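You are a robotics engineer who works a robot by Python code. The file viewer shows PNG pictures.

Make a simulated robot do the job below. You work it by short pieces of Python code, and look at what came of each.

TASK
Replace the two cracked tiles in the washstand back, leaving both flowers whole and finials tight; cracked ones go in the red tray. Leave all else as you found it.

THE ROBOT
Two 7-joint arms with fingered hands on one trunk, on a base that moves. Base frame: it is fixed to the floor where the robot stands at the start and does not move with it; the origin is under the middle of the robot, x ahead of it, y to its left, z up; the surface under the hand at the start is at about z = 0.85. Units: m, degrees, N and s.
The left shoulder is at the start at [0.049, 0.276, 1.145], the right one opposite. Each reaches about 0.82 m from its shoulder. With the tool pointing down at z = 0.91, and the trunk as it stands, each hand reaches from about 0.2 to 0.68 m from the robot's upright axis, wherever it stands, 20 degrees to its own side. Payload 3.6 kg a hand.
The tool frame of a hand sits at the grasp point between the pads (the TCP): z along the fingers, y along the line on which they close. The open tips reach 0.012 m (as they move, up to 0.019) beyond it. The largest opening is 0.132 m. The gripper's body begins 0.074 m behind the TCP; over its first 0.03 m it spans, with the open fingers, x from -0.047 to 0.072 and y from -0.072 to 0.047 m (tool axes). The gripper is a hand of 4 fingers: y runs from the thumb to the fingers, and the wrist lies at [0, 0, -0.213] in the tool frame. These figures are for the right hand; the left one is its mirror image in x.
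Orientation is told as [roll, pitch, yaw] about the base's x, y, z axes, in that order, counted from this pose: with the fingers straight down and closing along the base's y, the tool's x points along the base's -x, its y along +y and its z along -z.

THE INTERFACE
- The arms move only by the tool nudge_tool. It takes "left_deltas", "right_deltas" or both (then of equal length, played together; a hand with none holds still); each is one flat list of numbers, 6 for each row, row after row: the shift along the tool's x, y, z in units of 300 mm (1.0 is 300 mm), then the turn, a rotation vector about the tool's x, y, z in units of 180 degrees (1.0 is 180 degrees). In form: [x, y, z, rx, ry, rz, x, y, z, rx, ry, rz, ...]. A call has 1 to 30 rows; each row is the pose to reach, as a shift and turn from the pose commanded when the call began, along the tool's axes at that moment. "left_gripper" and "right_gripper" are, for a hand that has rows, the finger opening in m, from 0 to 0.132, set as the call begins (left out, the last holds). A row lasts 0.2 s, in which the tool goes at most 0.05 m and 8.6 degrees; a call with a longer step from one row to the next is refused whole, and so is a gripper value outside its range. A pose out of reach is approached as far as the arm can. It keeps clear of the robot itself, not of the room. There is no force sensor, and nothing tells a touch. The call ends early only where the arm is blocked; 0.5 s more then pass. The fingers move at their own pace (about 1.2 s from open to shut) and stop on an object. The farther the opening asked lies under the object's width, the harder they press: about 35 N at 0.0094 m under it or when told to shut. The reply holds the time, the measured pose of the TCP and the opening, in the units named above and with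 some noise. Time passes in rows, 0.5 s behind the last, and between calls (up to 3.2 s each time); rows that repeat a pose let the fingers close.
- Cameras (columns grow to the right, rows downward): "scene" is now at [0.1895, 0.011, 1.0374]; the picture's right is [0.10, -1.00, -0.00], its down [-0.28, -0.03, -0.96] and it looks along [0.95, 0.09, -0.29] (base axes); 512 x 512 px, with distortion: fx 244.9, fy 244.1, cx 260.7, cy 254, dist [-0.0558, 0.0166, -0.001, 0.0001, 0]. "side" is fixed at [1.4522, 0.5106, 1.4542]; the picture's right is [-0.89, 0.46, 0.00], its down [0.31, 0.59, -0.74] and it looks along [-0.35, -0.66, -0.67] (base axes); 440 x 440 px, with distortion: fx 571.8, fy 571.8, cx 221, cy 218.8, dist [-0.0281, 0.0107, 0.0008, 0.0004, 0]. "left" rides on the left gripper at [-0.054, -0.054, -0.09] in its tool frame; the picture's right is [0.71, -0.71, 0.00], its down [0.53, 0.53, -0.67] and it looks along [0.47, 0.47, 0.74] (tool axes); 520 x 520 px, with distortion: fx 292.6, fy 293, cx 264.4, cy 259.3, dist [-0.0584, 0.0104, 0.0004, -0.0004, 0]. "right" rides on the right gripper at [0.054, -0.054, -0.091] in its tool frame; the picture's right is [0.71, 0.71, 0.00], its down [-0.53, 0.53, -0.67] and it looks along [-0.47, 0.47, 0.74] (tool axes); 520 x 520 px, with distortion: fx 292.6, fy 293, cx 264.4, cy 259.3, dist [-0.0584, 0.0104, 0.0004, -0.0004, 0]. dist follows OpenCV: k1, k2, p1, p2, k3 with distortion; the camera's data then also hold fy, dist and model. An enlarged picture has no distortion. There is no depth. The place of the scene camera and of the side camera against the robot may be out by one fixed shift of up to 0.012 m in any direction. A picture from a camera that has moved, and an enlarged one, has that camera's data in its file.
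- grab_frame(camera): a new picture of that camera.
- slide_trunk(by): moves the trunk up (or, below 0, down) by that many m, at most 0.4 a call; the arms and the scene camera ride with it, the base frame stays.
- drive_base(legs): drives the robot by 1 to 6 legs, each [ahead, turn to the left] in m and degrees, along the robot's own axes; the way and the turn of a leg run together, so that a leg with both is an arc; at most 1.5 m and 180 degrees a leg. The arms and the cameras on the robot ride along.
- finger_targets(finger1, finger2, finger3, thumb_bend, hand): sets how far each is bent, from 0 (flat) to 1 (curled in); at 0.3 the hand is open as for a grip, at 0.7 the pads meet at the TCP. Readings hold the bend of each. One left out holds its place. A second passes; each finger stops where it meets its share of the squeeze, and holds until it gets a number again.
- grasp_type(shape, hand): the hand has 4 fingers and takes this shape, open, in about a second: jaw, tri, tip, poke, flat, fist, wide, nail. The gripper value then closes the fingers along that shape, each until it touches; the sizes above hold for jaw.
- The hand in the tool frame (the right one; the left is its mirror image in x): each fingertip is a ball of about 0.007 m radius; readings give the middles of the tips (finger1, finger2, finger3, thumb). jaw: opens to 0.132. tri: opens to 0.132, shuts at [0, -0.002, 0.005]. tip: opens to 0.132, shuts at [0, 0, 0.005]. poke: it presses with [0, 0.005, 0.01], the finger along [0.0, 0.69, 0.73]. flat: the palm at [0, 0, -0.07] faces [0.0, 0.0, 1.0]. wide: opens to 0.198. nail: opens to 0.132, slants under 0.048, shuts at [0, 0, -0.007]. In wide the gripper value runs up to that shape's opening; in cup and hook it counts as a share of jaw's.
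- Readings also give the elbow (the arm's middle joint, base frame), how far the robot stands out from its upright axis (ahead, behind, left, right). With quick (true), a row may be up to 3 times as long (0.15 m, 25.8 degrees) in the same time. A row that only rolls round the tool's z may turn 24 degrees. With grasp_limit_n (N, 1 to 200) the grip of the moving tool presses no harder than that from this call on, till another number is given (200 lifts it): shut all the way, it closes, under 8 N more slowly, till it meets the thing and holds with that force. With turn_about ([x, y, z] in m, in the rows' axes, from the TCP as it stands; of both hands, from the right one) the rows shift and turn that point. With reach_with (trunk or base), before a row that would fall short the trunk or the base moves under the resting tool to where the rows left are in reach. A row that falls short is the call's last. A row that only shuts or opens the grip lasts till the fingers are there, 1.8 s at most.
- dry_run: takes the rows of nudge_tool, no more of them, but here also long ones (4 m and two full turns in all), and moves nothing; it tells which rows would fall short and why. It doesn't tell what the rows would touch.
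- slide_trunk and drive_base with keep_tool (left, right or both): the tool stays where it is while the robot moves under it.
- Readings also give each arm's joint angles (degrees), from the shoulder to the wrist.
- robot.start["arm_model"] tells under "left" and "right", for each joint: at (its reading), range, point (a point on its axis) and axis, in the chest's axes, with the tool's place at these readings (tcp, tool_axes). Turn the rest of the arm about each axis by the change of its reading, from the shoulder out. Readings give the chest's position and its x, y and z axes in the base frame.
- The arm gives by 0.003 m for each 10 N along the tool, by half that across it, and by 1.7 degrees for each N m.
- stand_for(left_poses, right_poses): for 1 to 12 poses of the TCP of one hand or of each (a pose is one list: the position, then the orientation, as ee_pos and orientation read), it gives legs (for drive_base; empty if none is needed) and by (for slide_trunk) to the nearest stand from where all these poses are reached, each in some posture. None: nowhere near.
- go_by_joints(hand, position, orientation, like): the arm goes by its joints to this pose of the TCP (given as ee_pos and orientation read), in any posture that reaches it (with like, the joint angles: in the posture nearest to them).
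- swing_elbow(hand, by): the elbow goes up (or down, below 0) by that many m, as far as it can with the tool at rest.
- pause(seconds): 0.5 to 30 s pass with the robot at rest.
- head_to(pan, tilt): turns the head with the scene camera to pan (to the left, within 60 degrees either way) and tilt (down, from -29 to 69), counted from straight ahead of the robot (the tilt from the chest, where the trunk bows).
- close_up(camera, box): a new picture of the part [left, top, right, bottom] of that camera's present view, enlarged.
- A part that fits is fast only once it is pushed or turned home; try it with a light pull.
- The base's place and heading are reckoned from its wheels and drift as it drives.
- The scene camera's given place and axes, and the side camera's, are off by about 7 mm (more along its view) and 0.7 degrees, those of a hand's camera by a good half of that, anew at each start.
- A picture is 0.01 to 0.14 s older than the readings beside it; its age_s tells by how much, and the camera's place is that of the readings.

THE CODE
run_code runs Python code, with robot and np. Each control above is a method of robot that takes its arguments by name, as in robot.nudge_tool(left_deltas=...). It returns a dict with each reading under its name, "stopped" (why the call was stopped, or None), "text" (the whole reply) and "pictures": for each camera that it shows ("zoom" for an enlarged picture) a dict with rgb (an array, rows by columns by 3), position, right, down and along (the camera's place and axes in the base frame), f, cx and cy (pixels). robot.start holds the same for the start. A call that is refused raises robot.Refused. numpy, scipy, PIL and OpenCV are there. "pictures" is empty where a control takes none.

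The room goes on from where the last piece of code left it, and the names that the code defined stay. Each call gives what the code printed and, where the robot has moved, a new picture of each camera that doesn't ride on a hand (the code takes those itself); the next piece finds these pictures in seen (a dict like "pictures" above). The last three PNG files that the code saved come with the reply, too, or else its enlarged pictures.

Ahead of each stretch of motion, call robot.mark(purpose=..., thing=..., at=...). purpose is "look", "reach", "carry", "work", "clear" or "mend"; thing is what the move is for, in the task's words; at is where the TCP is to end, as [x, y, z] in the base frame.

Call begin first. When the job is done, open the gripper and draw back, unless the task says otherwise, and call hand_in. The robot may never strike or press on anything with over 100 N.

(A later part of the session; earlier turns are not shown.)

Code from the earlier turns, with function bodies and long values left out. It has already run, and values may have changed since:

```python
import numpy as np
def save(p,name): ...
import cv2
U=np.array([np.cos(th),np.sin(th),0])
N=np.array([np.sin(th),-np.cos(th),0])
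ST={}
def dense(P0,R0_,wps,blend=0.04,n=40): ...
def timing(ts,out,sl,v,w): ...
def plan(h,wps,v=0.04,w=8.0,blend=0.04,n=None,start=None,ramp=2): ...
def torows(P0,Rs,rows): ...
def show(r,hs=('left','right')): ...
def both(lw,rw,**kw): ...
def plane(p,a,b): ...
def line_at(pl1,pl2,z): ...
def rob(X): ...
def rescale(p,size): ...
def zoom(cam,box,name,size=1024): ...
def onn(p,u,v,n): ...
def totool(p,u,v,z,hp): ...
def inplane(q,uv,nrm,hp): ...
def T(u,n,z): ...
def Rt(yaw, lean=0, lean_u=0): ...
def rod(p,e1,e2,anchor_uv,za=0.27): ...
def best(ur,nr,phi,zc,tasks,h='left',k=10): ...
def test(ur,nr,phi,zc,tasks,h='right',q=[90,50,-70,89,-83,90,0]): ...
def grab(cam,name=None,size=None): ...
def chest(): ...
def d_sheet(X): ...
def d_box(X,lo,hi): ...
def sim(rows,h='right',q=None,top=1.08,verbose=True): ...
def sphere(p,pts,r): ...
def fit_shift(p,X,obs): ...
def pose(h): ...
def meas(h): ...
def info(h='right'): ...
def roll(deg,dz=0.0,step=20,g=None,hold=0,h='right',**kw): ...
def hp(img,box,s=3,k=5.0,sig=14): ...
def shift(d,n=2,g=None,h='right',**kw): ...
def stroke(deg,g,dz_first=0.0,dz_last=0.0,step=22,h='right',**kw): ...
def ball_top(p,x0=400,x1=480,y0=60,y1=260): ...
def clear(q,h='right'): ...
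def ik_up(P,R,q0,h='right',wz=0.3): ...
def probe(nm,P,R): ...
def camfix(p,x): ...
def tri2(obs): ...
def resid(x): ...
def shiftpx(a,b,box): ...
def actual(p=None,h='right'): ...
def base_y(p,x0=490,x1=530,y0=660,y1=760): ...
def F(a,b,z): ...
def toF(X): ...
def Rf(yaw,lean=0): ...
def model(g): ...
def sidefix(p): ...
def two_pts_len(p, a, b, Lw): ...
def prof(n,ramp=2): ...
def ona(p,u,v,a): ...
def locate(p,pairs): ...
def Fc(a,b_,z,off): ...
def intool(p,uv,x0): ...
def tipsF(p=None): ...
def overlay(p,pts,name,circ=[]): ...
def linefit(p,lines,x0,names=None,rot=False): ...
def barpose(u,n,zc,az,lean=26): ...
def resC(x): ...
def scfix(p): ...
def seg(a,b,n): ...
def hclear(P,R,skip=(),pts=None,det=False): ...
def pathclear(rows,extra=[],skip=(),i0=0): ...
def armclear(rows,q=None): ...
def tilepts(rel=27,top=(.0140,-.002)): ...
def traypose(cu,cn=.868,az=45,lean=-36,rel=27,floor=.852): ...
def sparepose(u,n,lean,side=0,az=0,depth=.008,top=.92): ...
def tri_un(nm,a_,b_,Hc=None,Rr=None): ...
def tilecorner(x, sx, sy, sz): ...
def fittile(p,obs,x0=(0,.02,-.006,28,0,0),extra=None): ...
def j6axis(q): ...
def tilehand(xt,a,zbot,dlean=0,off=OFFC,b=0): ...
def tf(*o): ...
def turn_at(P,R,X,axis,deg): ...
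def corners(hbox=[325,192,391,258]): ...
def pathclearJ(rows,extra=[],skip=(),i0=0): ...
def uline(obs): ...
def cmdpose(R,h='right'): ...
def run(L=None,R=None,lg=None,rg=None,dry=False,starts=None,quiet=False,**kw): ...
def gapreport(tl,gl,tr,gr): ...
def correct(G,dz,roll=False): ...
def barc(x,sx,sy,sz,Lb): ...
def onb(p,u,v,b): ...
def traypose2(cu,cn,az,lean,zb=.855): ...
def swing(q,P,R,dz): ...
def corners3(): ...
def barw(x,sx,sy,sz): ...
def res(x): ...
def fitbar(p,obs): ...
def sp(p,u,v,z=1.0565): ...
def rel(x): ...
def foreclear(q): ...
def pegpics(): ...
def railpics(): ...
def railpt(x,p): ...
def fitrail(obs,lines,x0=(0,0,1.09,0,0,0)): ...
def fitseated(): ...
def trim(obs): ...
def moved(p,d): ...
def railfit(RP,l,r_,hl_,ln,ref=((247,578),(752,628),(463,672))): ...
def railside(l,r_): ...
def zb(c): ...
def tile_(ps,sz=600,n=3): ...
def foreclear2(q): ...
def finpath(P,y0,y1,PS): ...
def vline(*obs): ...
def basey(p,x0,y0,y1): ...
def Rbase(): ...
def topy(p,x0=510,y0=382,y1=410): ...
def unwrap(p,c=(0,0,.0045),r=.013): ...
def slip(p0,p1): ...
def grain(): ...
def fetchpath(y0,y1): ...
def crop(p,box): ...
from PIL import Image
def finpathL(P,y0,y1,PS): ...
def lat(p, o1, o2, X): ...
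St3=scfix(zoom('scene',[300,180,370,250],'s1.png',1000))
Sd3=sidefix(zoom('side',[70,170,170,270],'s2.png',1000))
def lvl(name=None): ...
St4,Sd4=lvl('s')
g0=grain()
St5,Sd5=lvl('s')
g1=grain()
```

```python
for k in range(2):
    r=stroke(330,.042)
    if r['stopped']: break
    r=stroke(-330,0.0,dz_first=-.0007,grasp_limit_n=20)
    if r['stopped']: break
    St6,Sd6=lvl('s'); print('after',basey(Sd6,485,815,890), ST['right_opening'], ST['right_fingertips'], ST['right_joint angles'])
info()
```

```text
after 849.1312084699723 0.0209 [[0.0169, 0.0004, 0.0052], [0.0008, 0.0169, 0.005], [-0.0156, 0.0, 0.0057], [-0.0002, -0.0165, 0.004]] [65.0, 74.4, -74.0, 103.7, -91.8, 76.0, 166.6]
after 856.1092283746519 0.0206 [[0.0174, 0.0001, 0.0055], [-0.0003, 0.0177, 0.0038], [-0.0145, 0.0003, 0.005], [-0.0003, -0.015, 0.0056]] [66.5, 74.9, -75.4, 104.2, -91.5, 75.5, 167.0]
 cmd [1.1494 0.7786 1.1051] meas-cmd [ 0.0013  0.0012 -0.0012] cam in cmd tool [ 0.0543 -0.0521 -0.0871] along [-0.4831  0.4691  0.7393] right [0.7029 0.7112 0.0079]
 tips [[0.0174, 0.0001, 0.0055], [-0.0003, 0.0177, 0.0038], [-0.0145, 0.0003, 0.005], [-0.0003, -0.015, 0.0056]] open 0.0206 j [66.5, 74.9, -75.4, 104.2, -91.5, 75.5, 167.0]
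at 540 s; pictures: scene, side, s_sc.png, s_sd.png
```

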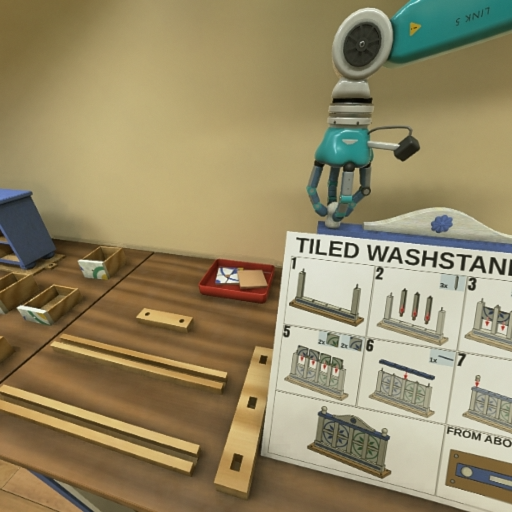

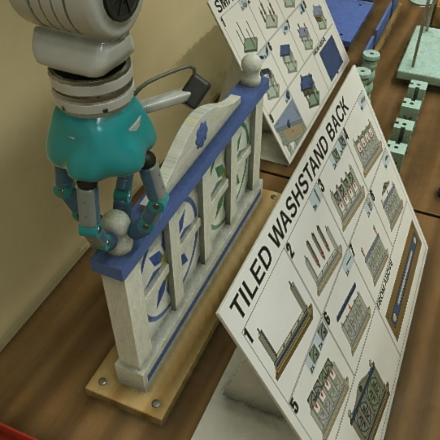

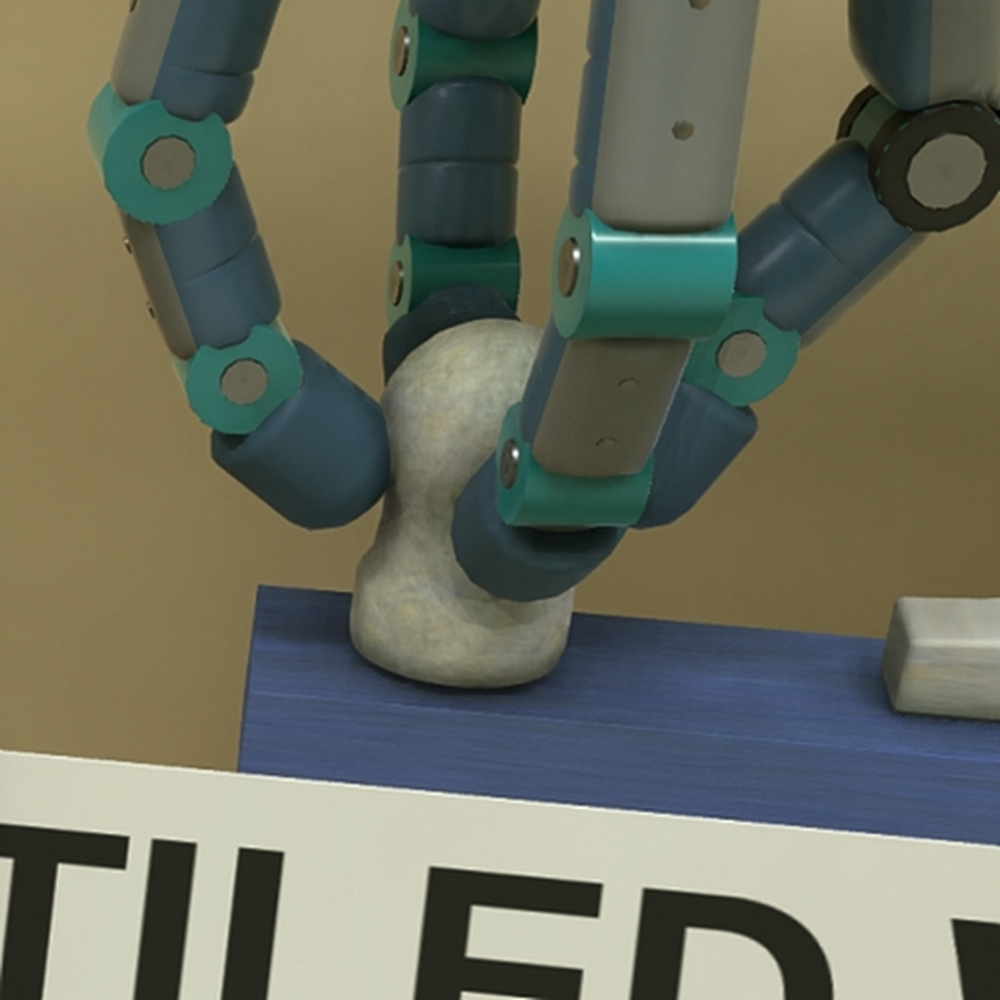

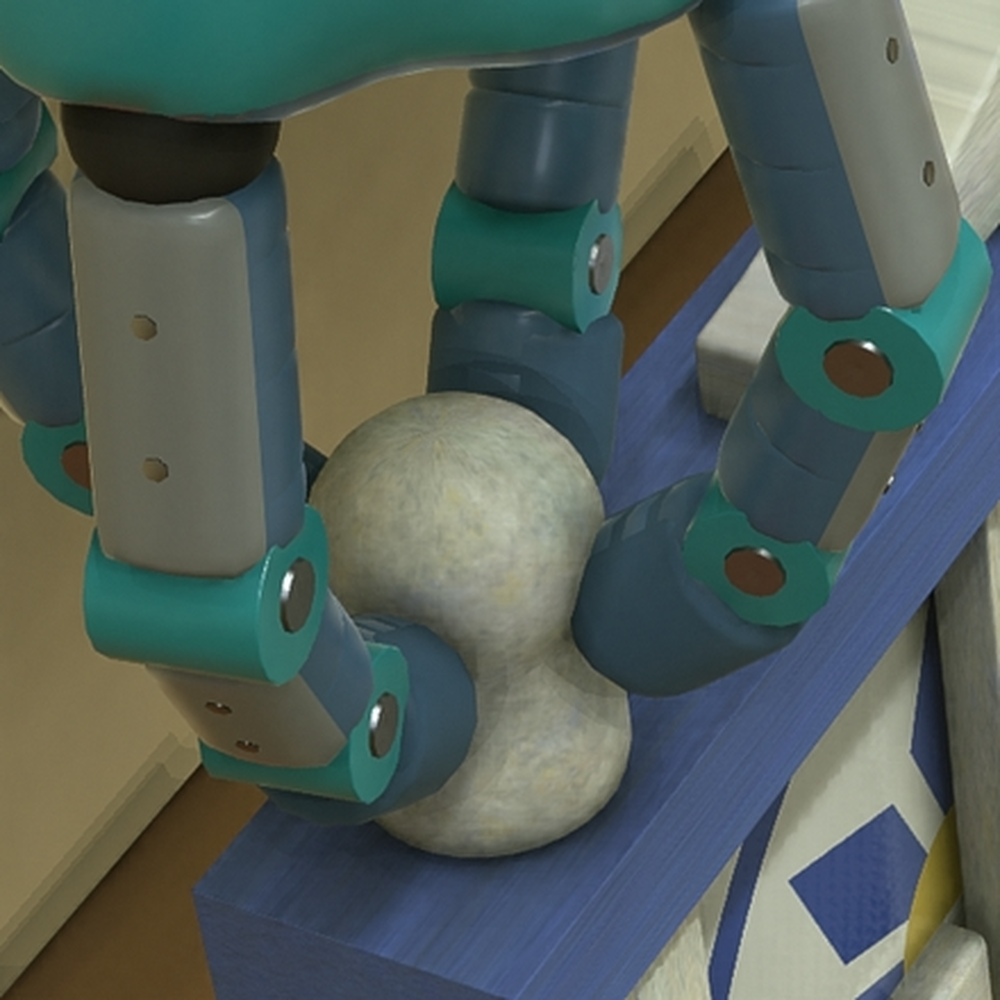

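```python
r=stroke(330,.042)
if not r['stopped']:
    r=stroke(-330,0.0,grasp_limit_n=20)
St7,Sd7=lvl('s'); print('after',basey(Sd7,485,815,890),topy(Sd7['rgb'],462,380,420), ST['right_opening'])
info(); tipsF()
```

```text
after 863.0960343551131 394.03078536732875 0.0204
 cmd [1.1494 0.7786 1.1051] meas-cmd [ 0.0025  0.0008 -0.0023] cam in cmd tool [ 0.054  -0.0508 -0.0873] along [-0.4733  0.4728  0.7434] right [ 0.7061  0.7082 -0.0007]
 tips [[0.0167, 0.0, 0.005], [-0.0004, 0.0166, 0.0053], [-0.0158, 0.0001, 0.0046], [-0.0001, -0.0153, 0.0043]] open 0.0204 j [65.1, 74.4, -74.2, 103.5, -91.7, 75.8, 166.2]
TCP [ 0.168  -0.001   1.1022] tips [[0.1646, -0.0173, 1.0972], [0.1843, -0.004, 1.0969], [0.1713, 0.0145, 1.0976], [0.153, 0.0022, 1.0979]]
at 550 s; pictures: scene, side, s_sc.png, s_sd.png
```

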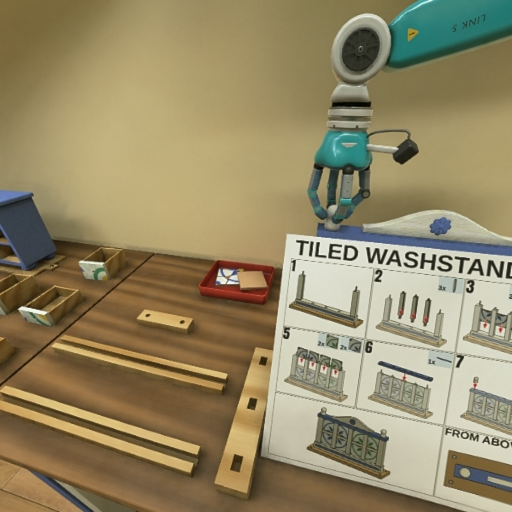

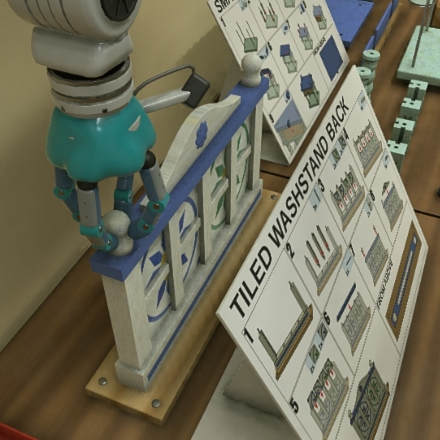

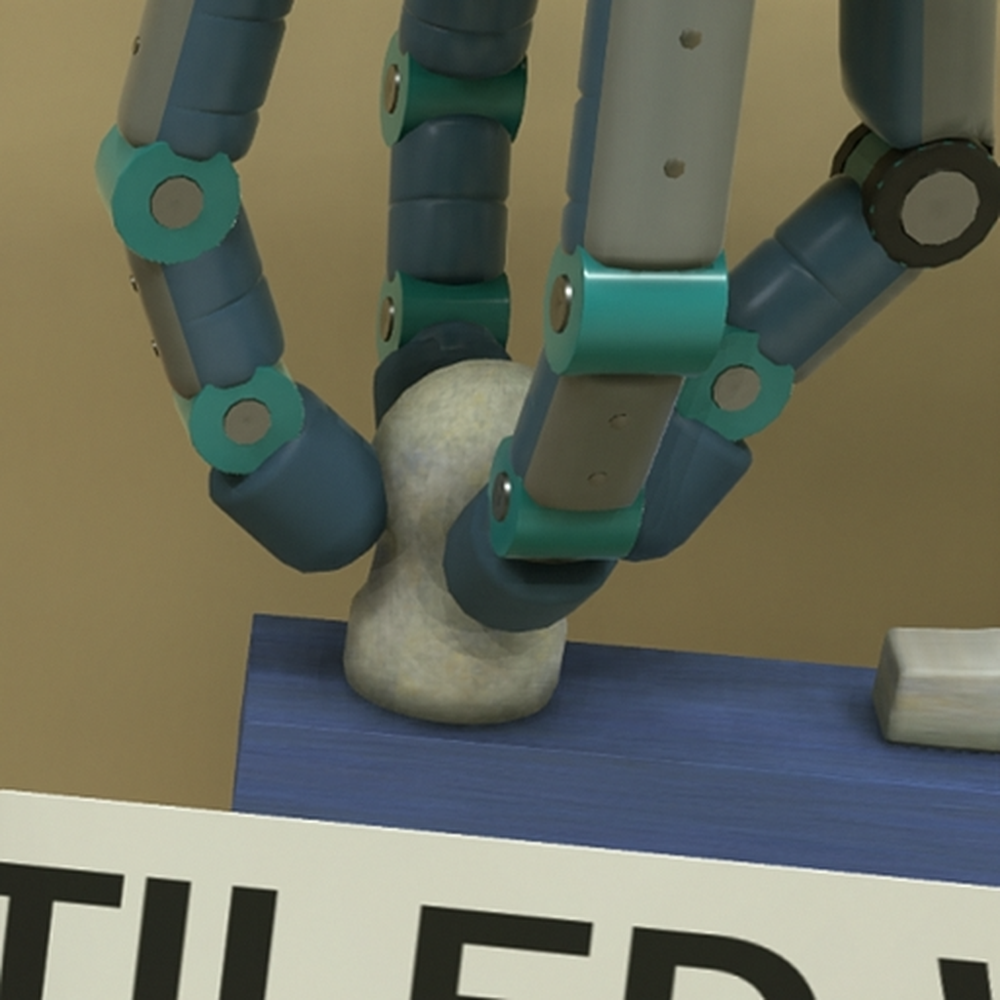

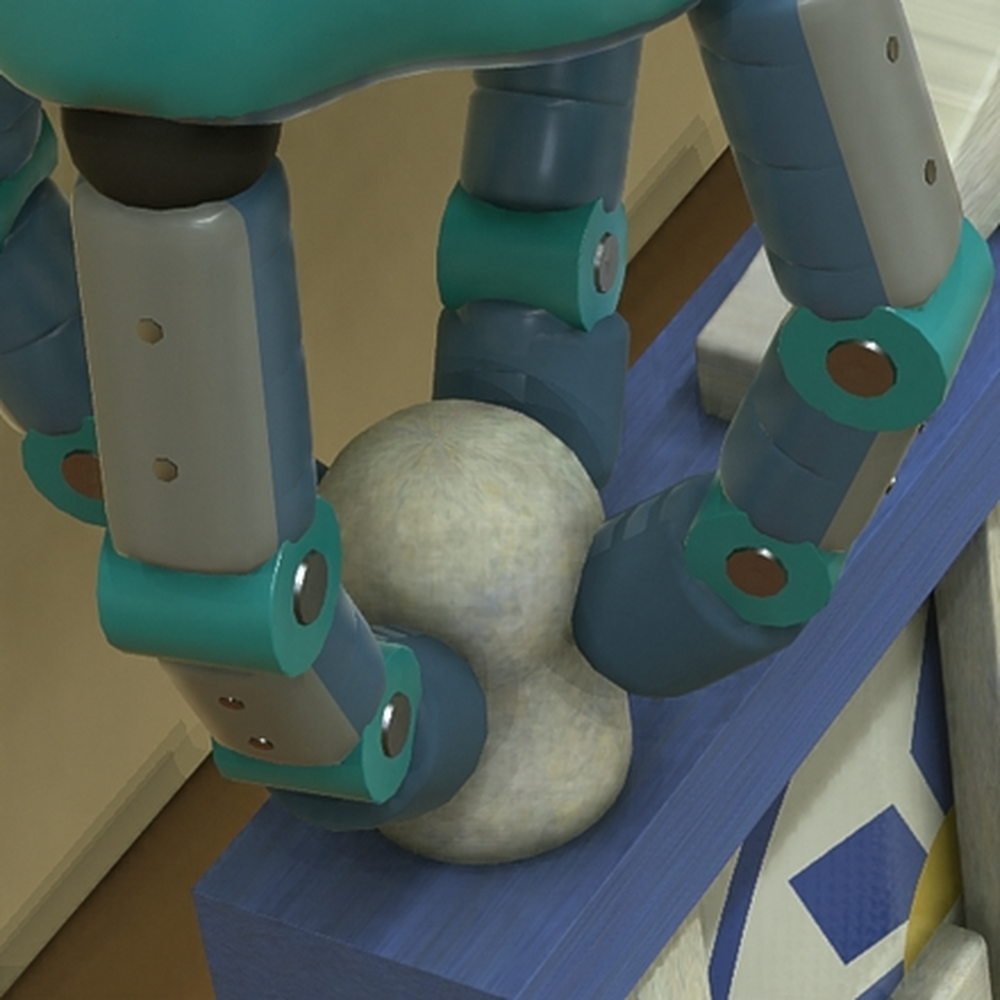

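```python
r=stroke(330,.042)
info(); tipsF()
Hh8=zoom('right',[190,130,350,290],'s3.png',1000); St8,Sd8=lvl('s')
```

```text
cmd [1.1494 0.7786 1.1051] meas-cmd [-0.0012  0.0009  0.0002] cam in cmd tool [ 0.0535 -0.054  -0.0892] along [-0.4754  0.4726  0.7421] right [ 0.703   0.7112 -0.0026]
 tips [[0.0282, -0.0002, 0.0047], [0.0004, 0.0282, 0.0051], [-0.0266, 0.0, 0.0049], [-0.0001, -0.0267, 0.0049]] open 0.0416 j [67.6, 75.2, -77.0, 103.8, -90.4, 74.7, -163.7]
TCP [0.1647 0.0006 1.1042] tips [[0.1735, -0.0262, 1.0995], [0.1916, 0.0092, 1.0992], [0.1563, 0.0259, 1.0994], [0.1394, -0.0077, 1.0993]]
at 555 s; pictures: scene, side, s3.png, s_sc.png, s_sd.png
```

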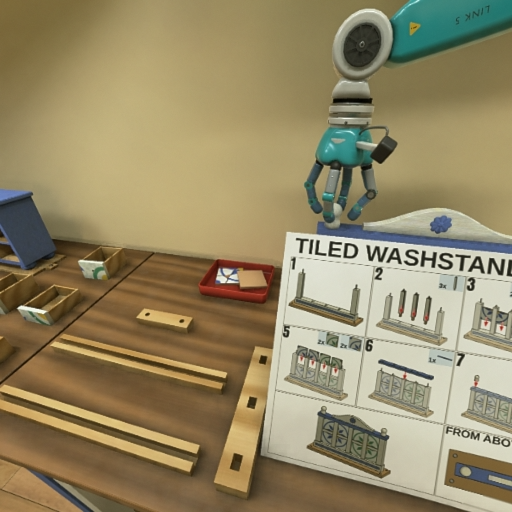

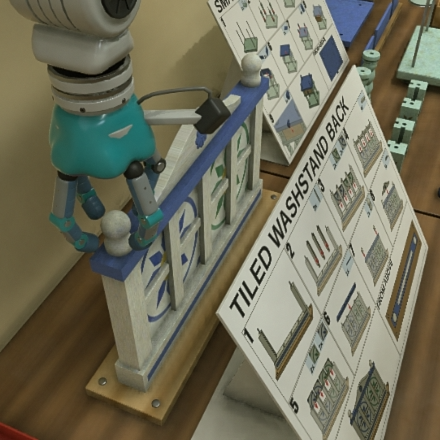

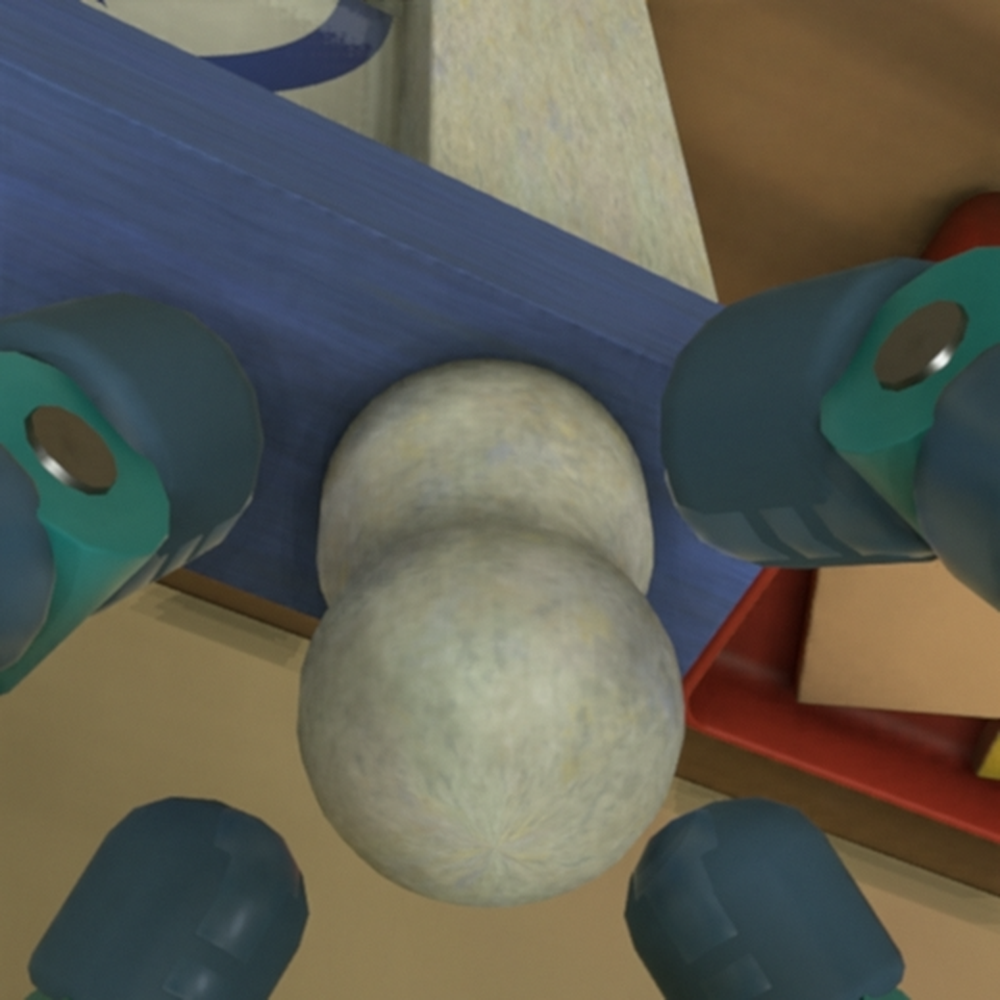

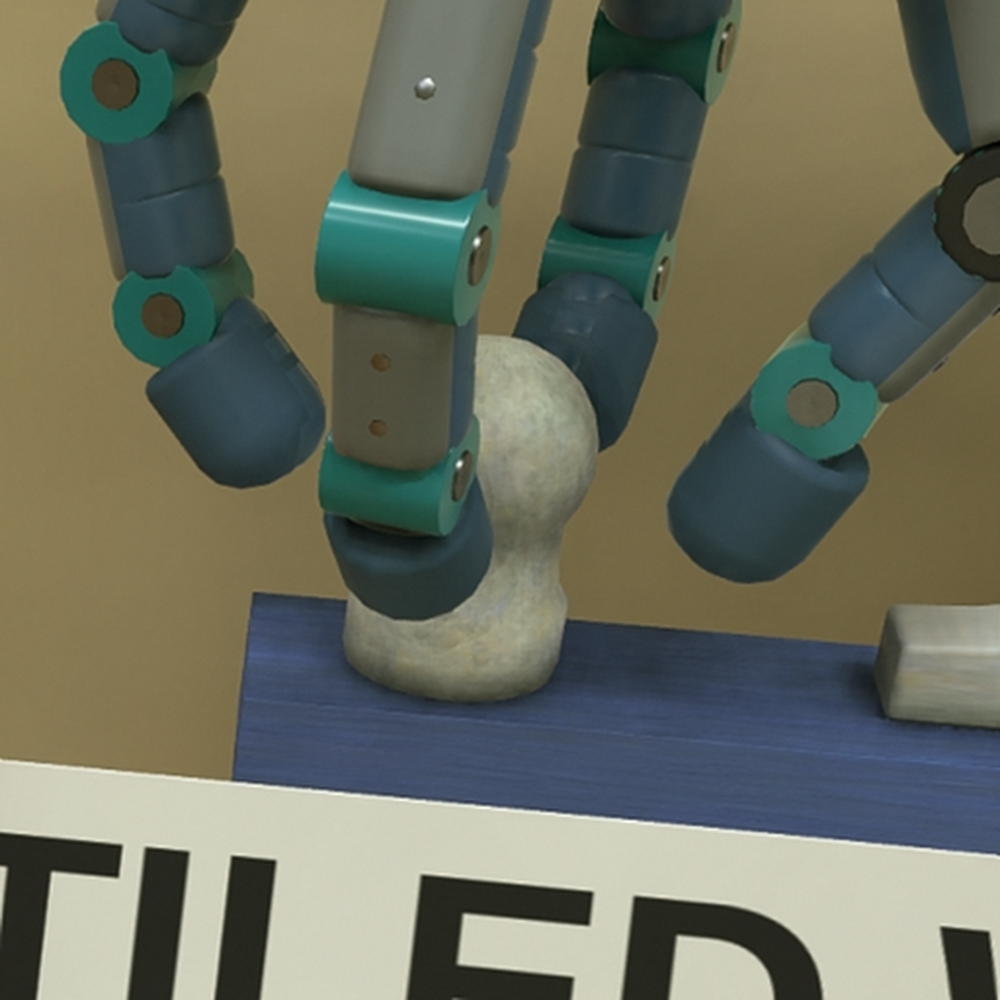

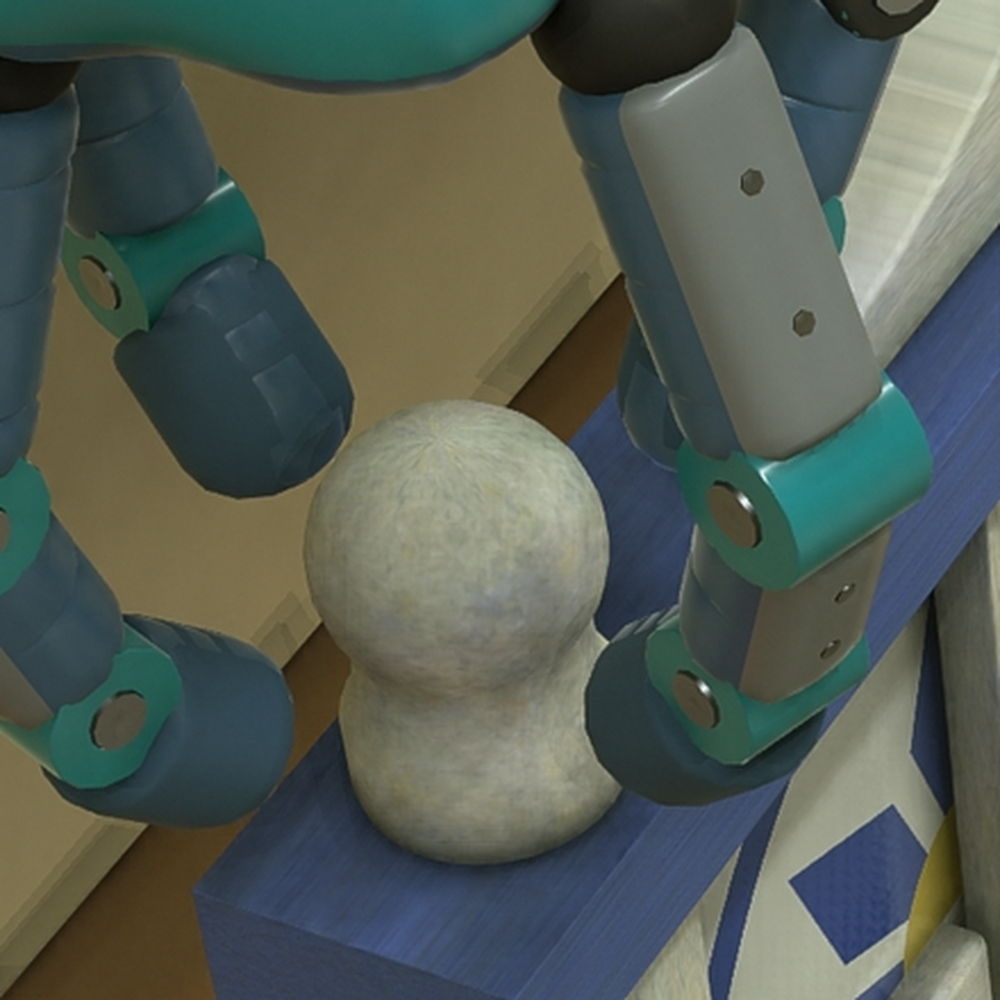

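```python
ref=zoom('side',[70,190,170,290],None,1000)
c_=[k for k,v in globals().items() if isinstance(v,dict) and 'rgb' in v and v.get('cam')=='side' and abs(v['f']-ref['f'])<5 and abs(v['cx']-ref['cx'])<5 and abs(v['cy']-ref['cy'])<5]
print(c_)
c2=[(k,round(v['f']),round(v['cx']),round(v['cy']),v['rgb'].shape[0]) for k,v in globals().items() if isinstance(v,dict) and 'rgb' in v and v.get('cam')=='side'][:30]
print(c2, ref['f'],ref['cx'],ref['cy'])
ims=[cv2.resize(globals()[k]['rgb'][150:750,200:700],(400,480)) for k in c_[:8]]
if ims: Image.fromarray(np.hstack(ims)).save('cmp.png')
```

```text
['D10', 'D11', 'D12', 'D13', 'D17L', 'D24L', 'D25L', 'D26L', 'ref']
[('S0', 9668, -133, 2948, 800), ('S1', 5701, 1308, 39, 600), ('a', 1300, 503, 498, 1000), ('S2', 5708, 859, 388, 600), ('S3', 5708, 510, 837, 600), ('d', 4250, 159, 1636, 900), ('D5', 2270, 886, 877, 1120), ('D5c', 2270, 886, 877, 1120), ('D6', 2845, 1005, 495, 1000), ('p', 7936, 86, 2702, 980), ('D9', 2845, 455, 944, 900), ('D10', 5695, 1508, 289, 1000), ('D11', 5695, 1508, 289, 1000), ('D12', 5695, 1508, 289, 1000), ('D', 4725, 260, 1818, 1000), ('B', 1144, 442, 438, 880), ('D13', 5695, 1508, 289, 1000), ('D17', 4725, 260, 1818, 1000), ('D17L', 5695, 1508, 289, 1000), ('D19', 6838, 672, 1605, 1080), ('D22', 3668, 457, 764, 900), ('D23', 3560, 570, 993, 1000), ('D24', 3560, 570, 993, 1000), ('D24L', 5695, 1508, 289, 1000), ('D24R', 4725, 260, 1818, 1000), ('D25', 2734, 750, 812, 1200), ('D25L', 5695, 1508, 289, 1000), ('D25R', 4725, 260, 1818, 1000), ('D26', 2530, 739, 841, 1200), ('D26L', 5695, 1508, 289, 1000)] 5694.545454545455 1508.1363636363637 289.2727272727273
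at 555 s; pictures: none, as the robot has not moved
```

```python
ims=[globals()[k]['rgb'][150:720,250:680] for k in ['D10','D11','D12','ref']]
Image.fromarray(np.vstack([np.hstack(ims),np.hstack([hp(i_,[0,0,430,570],s=1,k=5) for i_ in ims])])).save('cmp.png')
def etop(im,x0=462,y0=185,y1=225):
    g=cv2.GaussianBlur(im.astype(np.float32),(0,0),1.0)[y0:y1,x0-8:x0+8].mean(1); d=np.abs(np.diff(g,axis=0)).sum(1); i=int(np.argmax(d)); lo=max(i-3,0); w=d[lo:i+4]
    return round(y0+.5+float((np.arange(lo,lo+len(w))*w).sum()/w.sum()),1)
for k in ['D10','D11','D12','ref']: print(k,etop(globals()[k]['rgb']),basey(globals()[k],485,640,690))
```

```text
D10 197.6 659.3797825919909
D11 187.9 652.3640407416851
D12 188.0 652.3835151218042
ref 200.5 663.7610471597925
at 555 s; pictures: cmp.png
```

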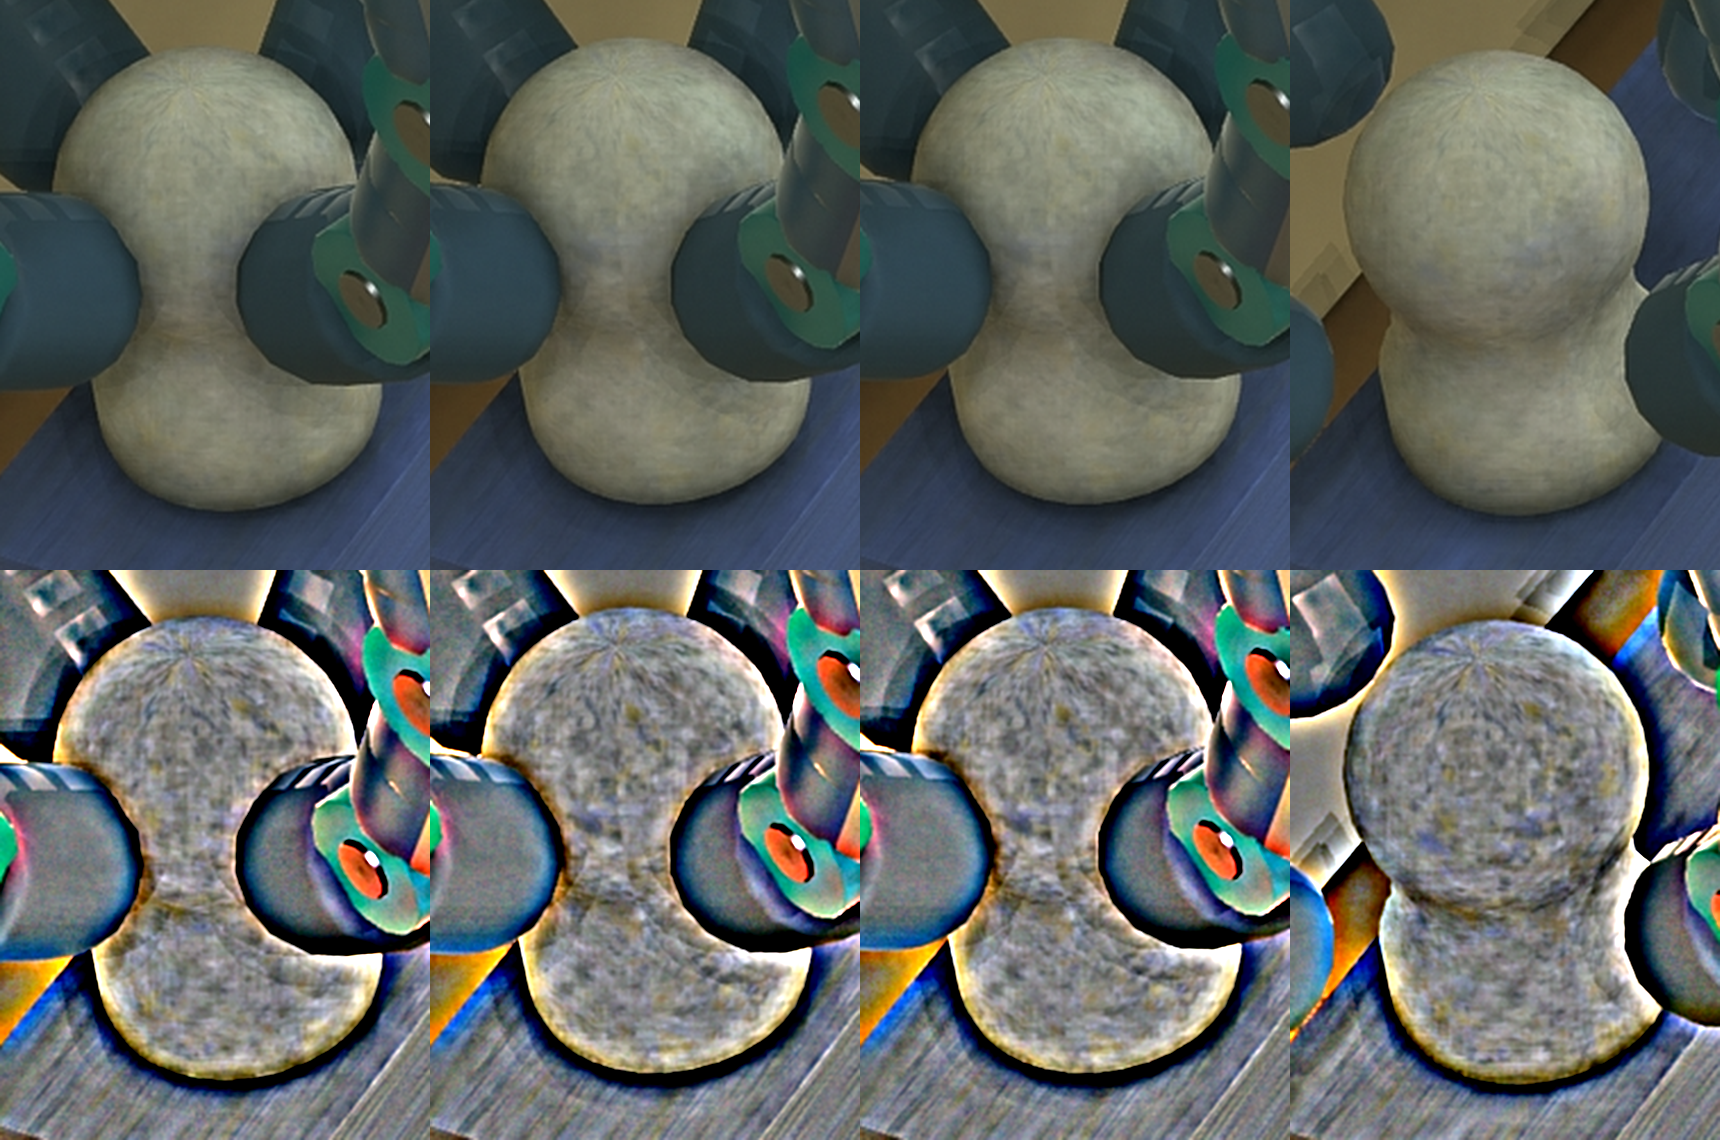

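```python
P,R=pose('right'); P2=P+.0012*U-.0005*N+np.array([0,0,.0005])
r=run(R=[(P2,R),(P2,R)],rg=0.0,quiet=True,grasp_limit_n=200)
print(ST['right_opening'],ST['right_fingertips'])
g0=grain()
r=stroke(-120,None)
g1=grain(); print('slip',slip(g0,g1)); info()
D_=zoom('side',[70,190,170,290],'s_sd.png',1000); print(etop(D_['rgb']),basey(D_,485,640,690))
save(g1,'g.png')
```

```text
0.0229 [[0.0208, -0.0006, 0.0059], [-0.0005, 0.0197, 0.0062], [-0.0194, -0.0003, 0.0057], [0.0004, -0.0177, 0.0064]]
slip (-45.0, 0.13)
 cmd [1.1506 0.7781 1.1056] meas-cmd [ 0.0003 -0.0005 -0.0032] cam in cmd tool [ 0.0558 -0.0549 -0.0864] along [-0.4781  0.465   0.7451] right [0.7012 0.7129 0.005 ]
 tips [[0.0169, -0.0004, 0.0038], [-0.0003, 0.0162, 0.0044], [-0.0155, 0.0002, 0.0052], [0.0005, -0.0139, 0.0039]] open 0.0201 j [65.9, 74.3, -75.6, 103.4, -91.2, 75.0, -43.4]
197.3 666.064612496783
at 559 s; pictures: scene, side, s_sd.png, g.png
```

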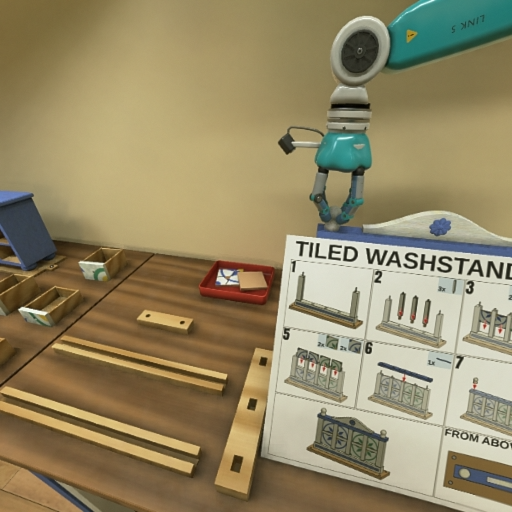

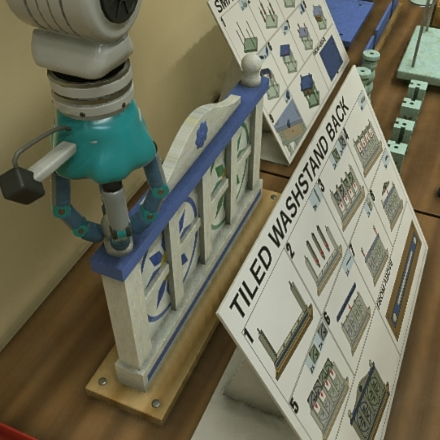

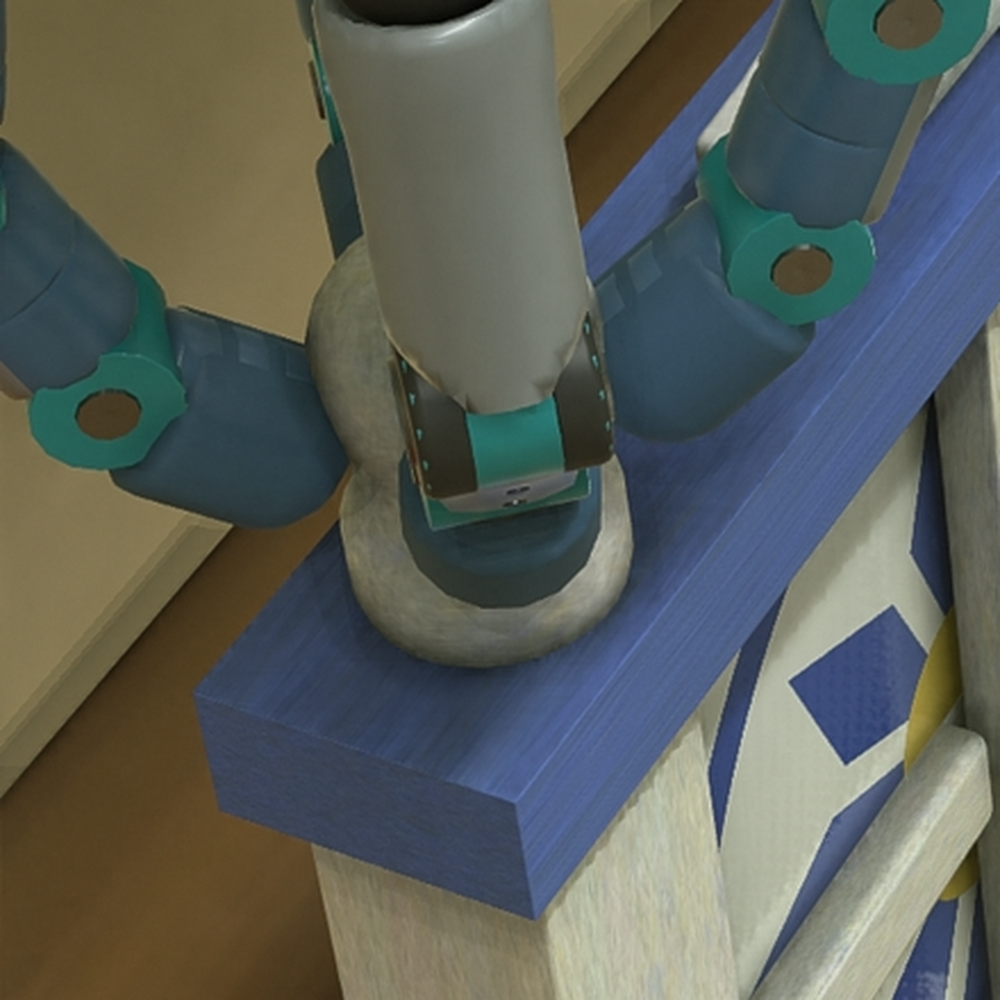

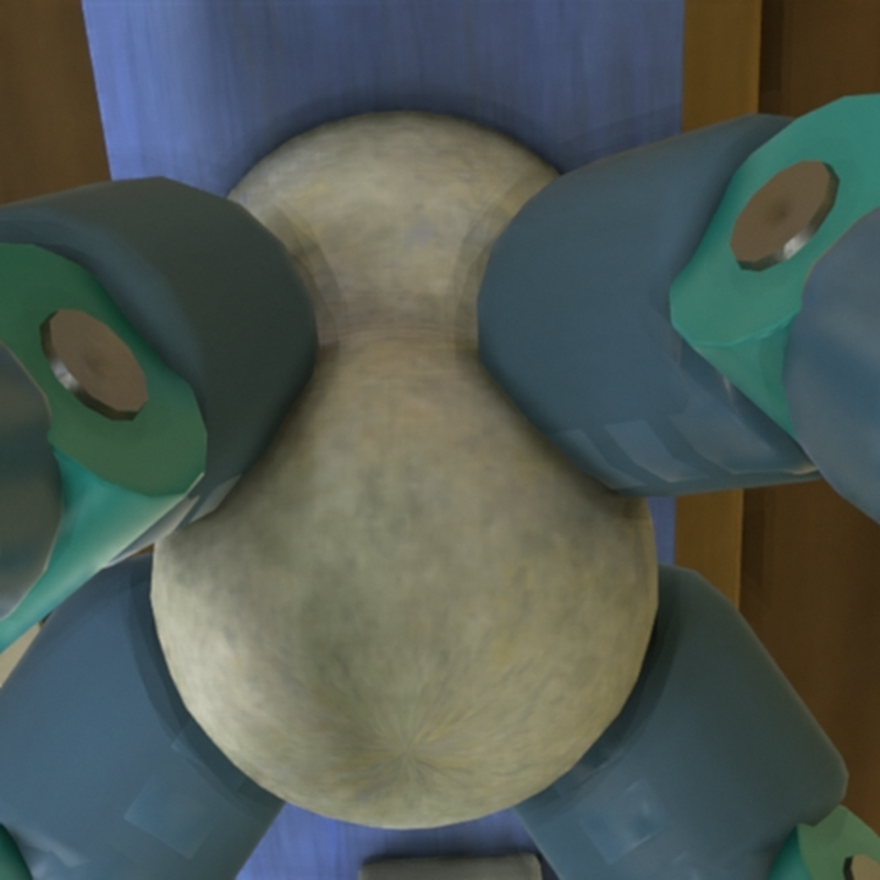

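```python
r=stroke(-45,None)
g2=grain(); print('slip',slip(g1,g2)); info()
D_=zoom('side',[70,190,170,290],'s_sd.png',1000); print(etop(D_['rgb']),basey(D_,485,640,690))
Image.fromarray(np.hstack([hp(p_['rgb'],[130,90,690,850],s=1,k=6) for p_ in (g0,g1,g2)])).save('g.png')
```

```text
slip (0.0, 0.8)
 cmd [1.1506 0.7781 1.1056] meas-cmd [ 0.0012 -0.0013 -0.0032] cam in cmd tool [ 0.0538 -0.0539 -0.0873] along [-0.4729  0.4674  0.7469] right [0.7056 0.7086 0.0034]
 tips [[0.0169, -0.0004, 0.0038], [-0.0003, 0.0162, 0.0044], [-0.0155, 0.0002, 0.0052], [0.0005, -0.0139, 0.0039]] open 0.02 j [66.1, 74.4, -75.9, 103.8, -91.7, 74.6, 1.8]
203.6 644.1687499576873
at 560 s; pictures: scene, side, s_sd.png, g.png
```

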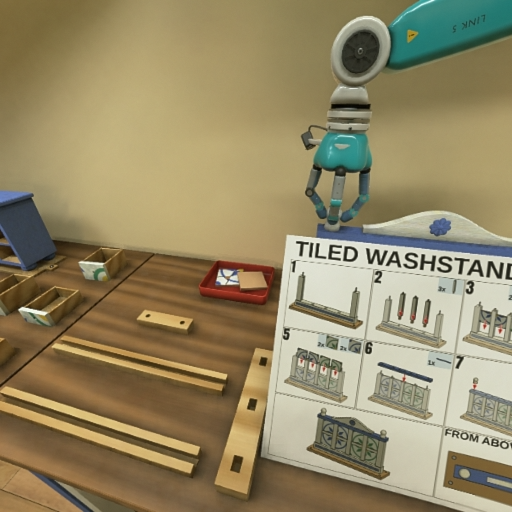

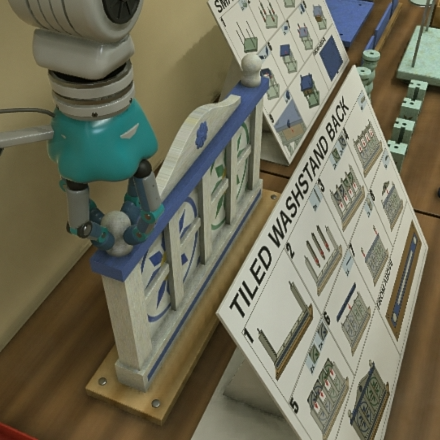

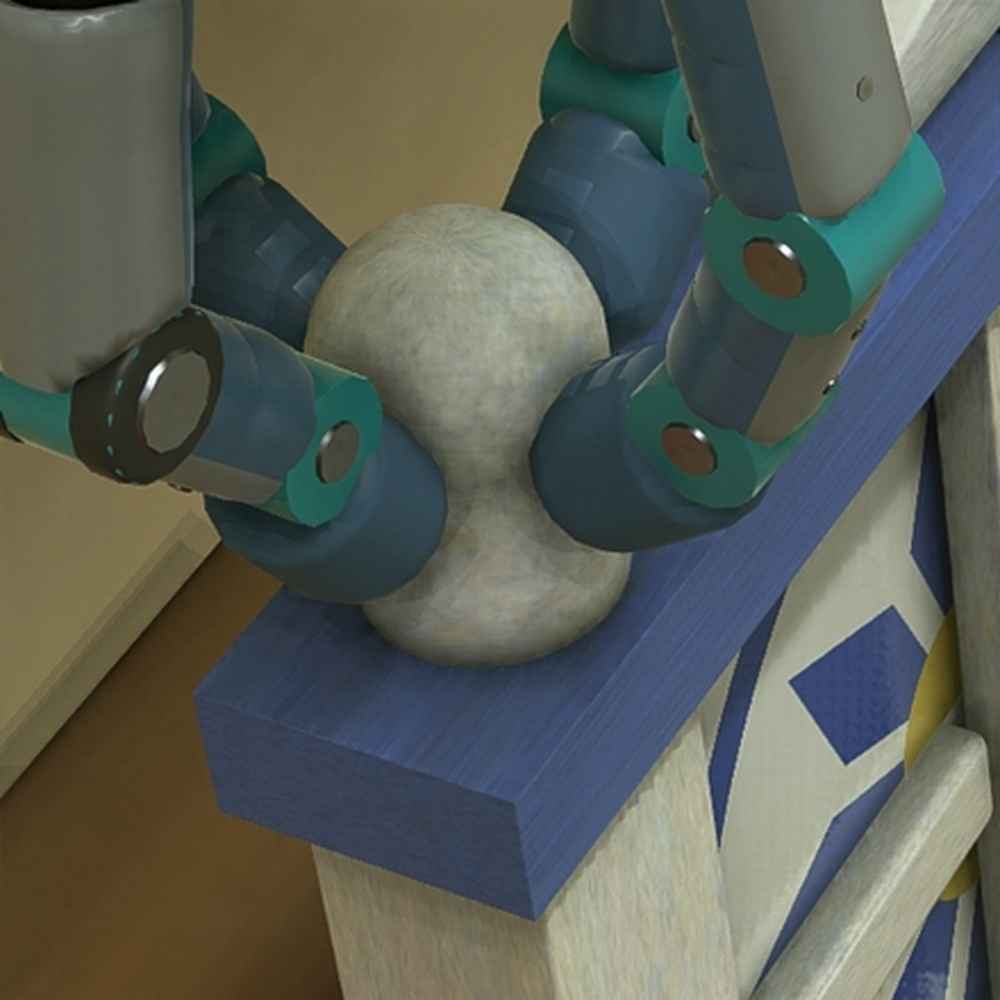

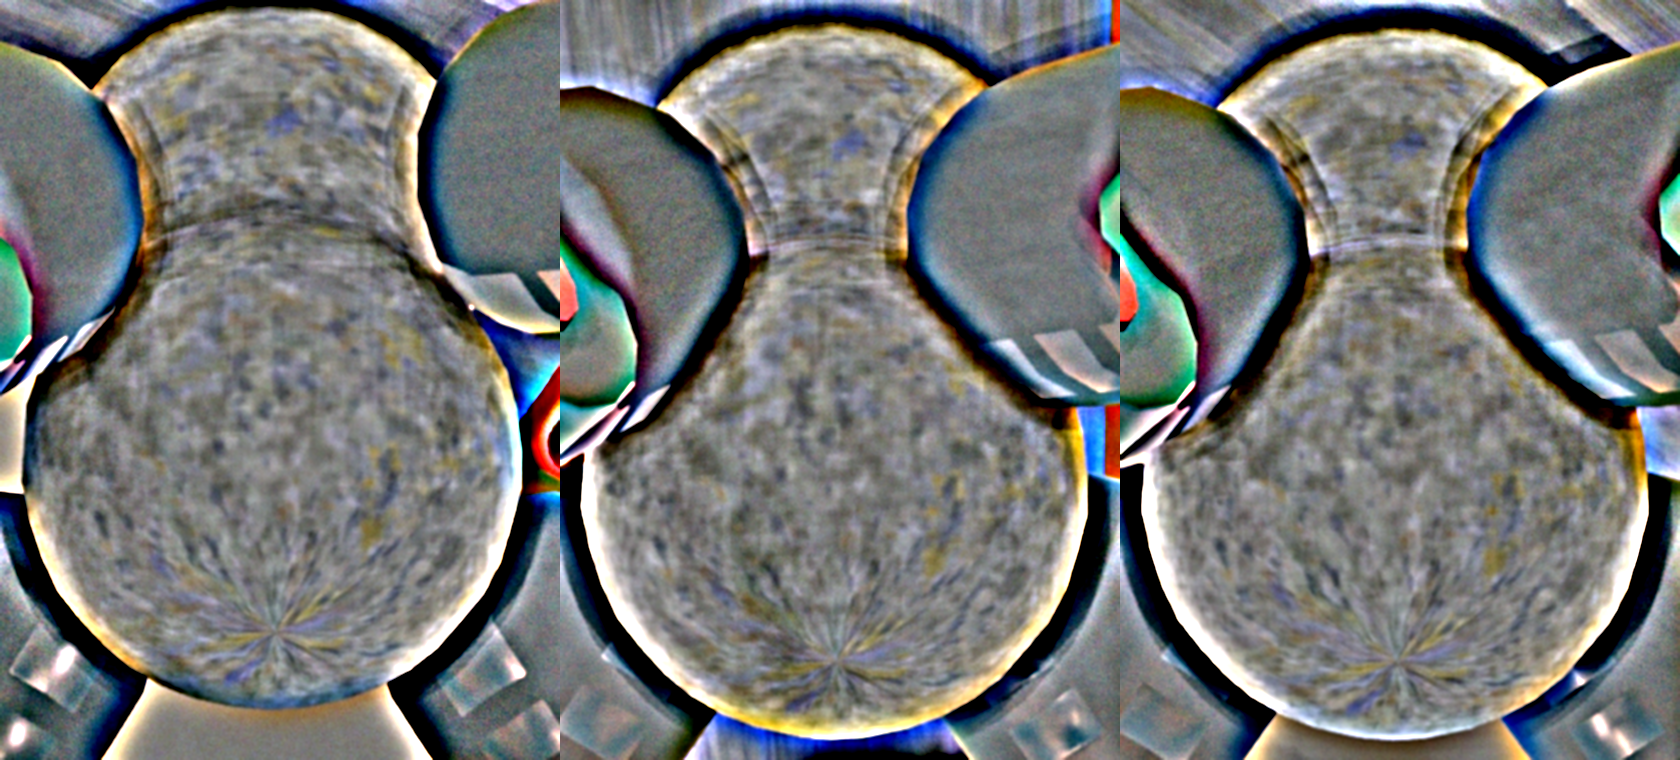

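```python
r=stroke(-45,None)
g3=grain(); print('slip',slip(g2,g3)); info()
D_=zoom('side',[70,190,170,290],'s_sd.png',1000); print(etop(D_['rgb']),basey(D_,485,640,690))
Image.fromarray(np.hstack([hp(p_['rgb'],[130,90,690,850],s=1,k=6) for p_ in (g2,g3)])).save('g.png')
```

```text
slip (-3.5, 0.8)
 cmd [1.1506 0.7781 1.1056] meas-cmd [ 0.0012 -0.0007 -0.0033] cam in cmd tool [ 0.0535 -0.0545 -0.0867] along [-0.4704  0.4719  0.7458] right [0.7131 0.7009 0.0064]
 tips [[0.0169, -0.0004, 0.0038], [0.0002, 0.0175, 0.0058], [-0.0162, -0.0001, 0.0047], [-0.0005, -0.0149, 0.0047]] open 0.02 j [65.2, 74.4, -74.6, 103.8, -92.0, 75.0, 45.9]
193.8 667.8851784477199
at 562 s; pictures: scene, side, s_sd.png, g.png
```

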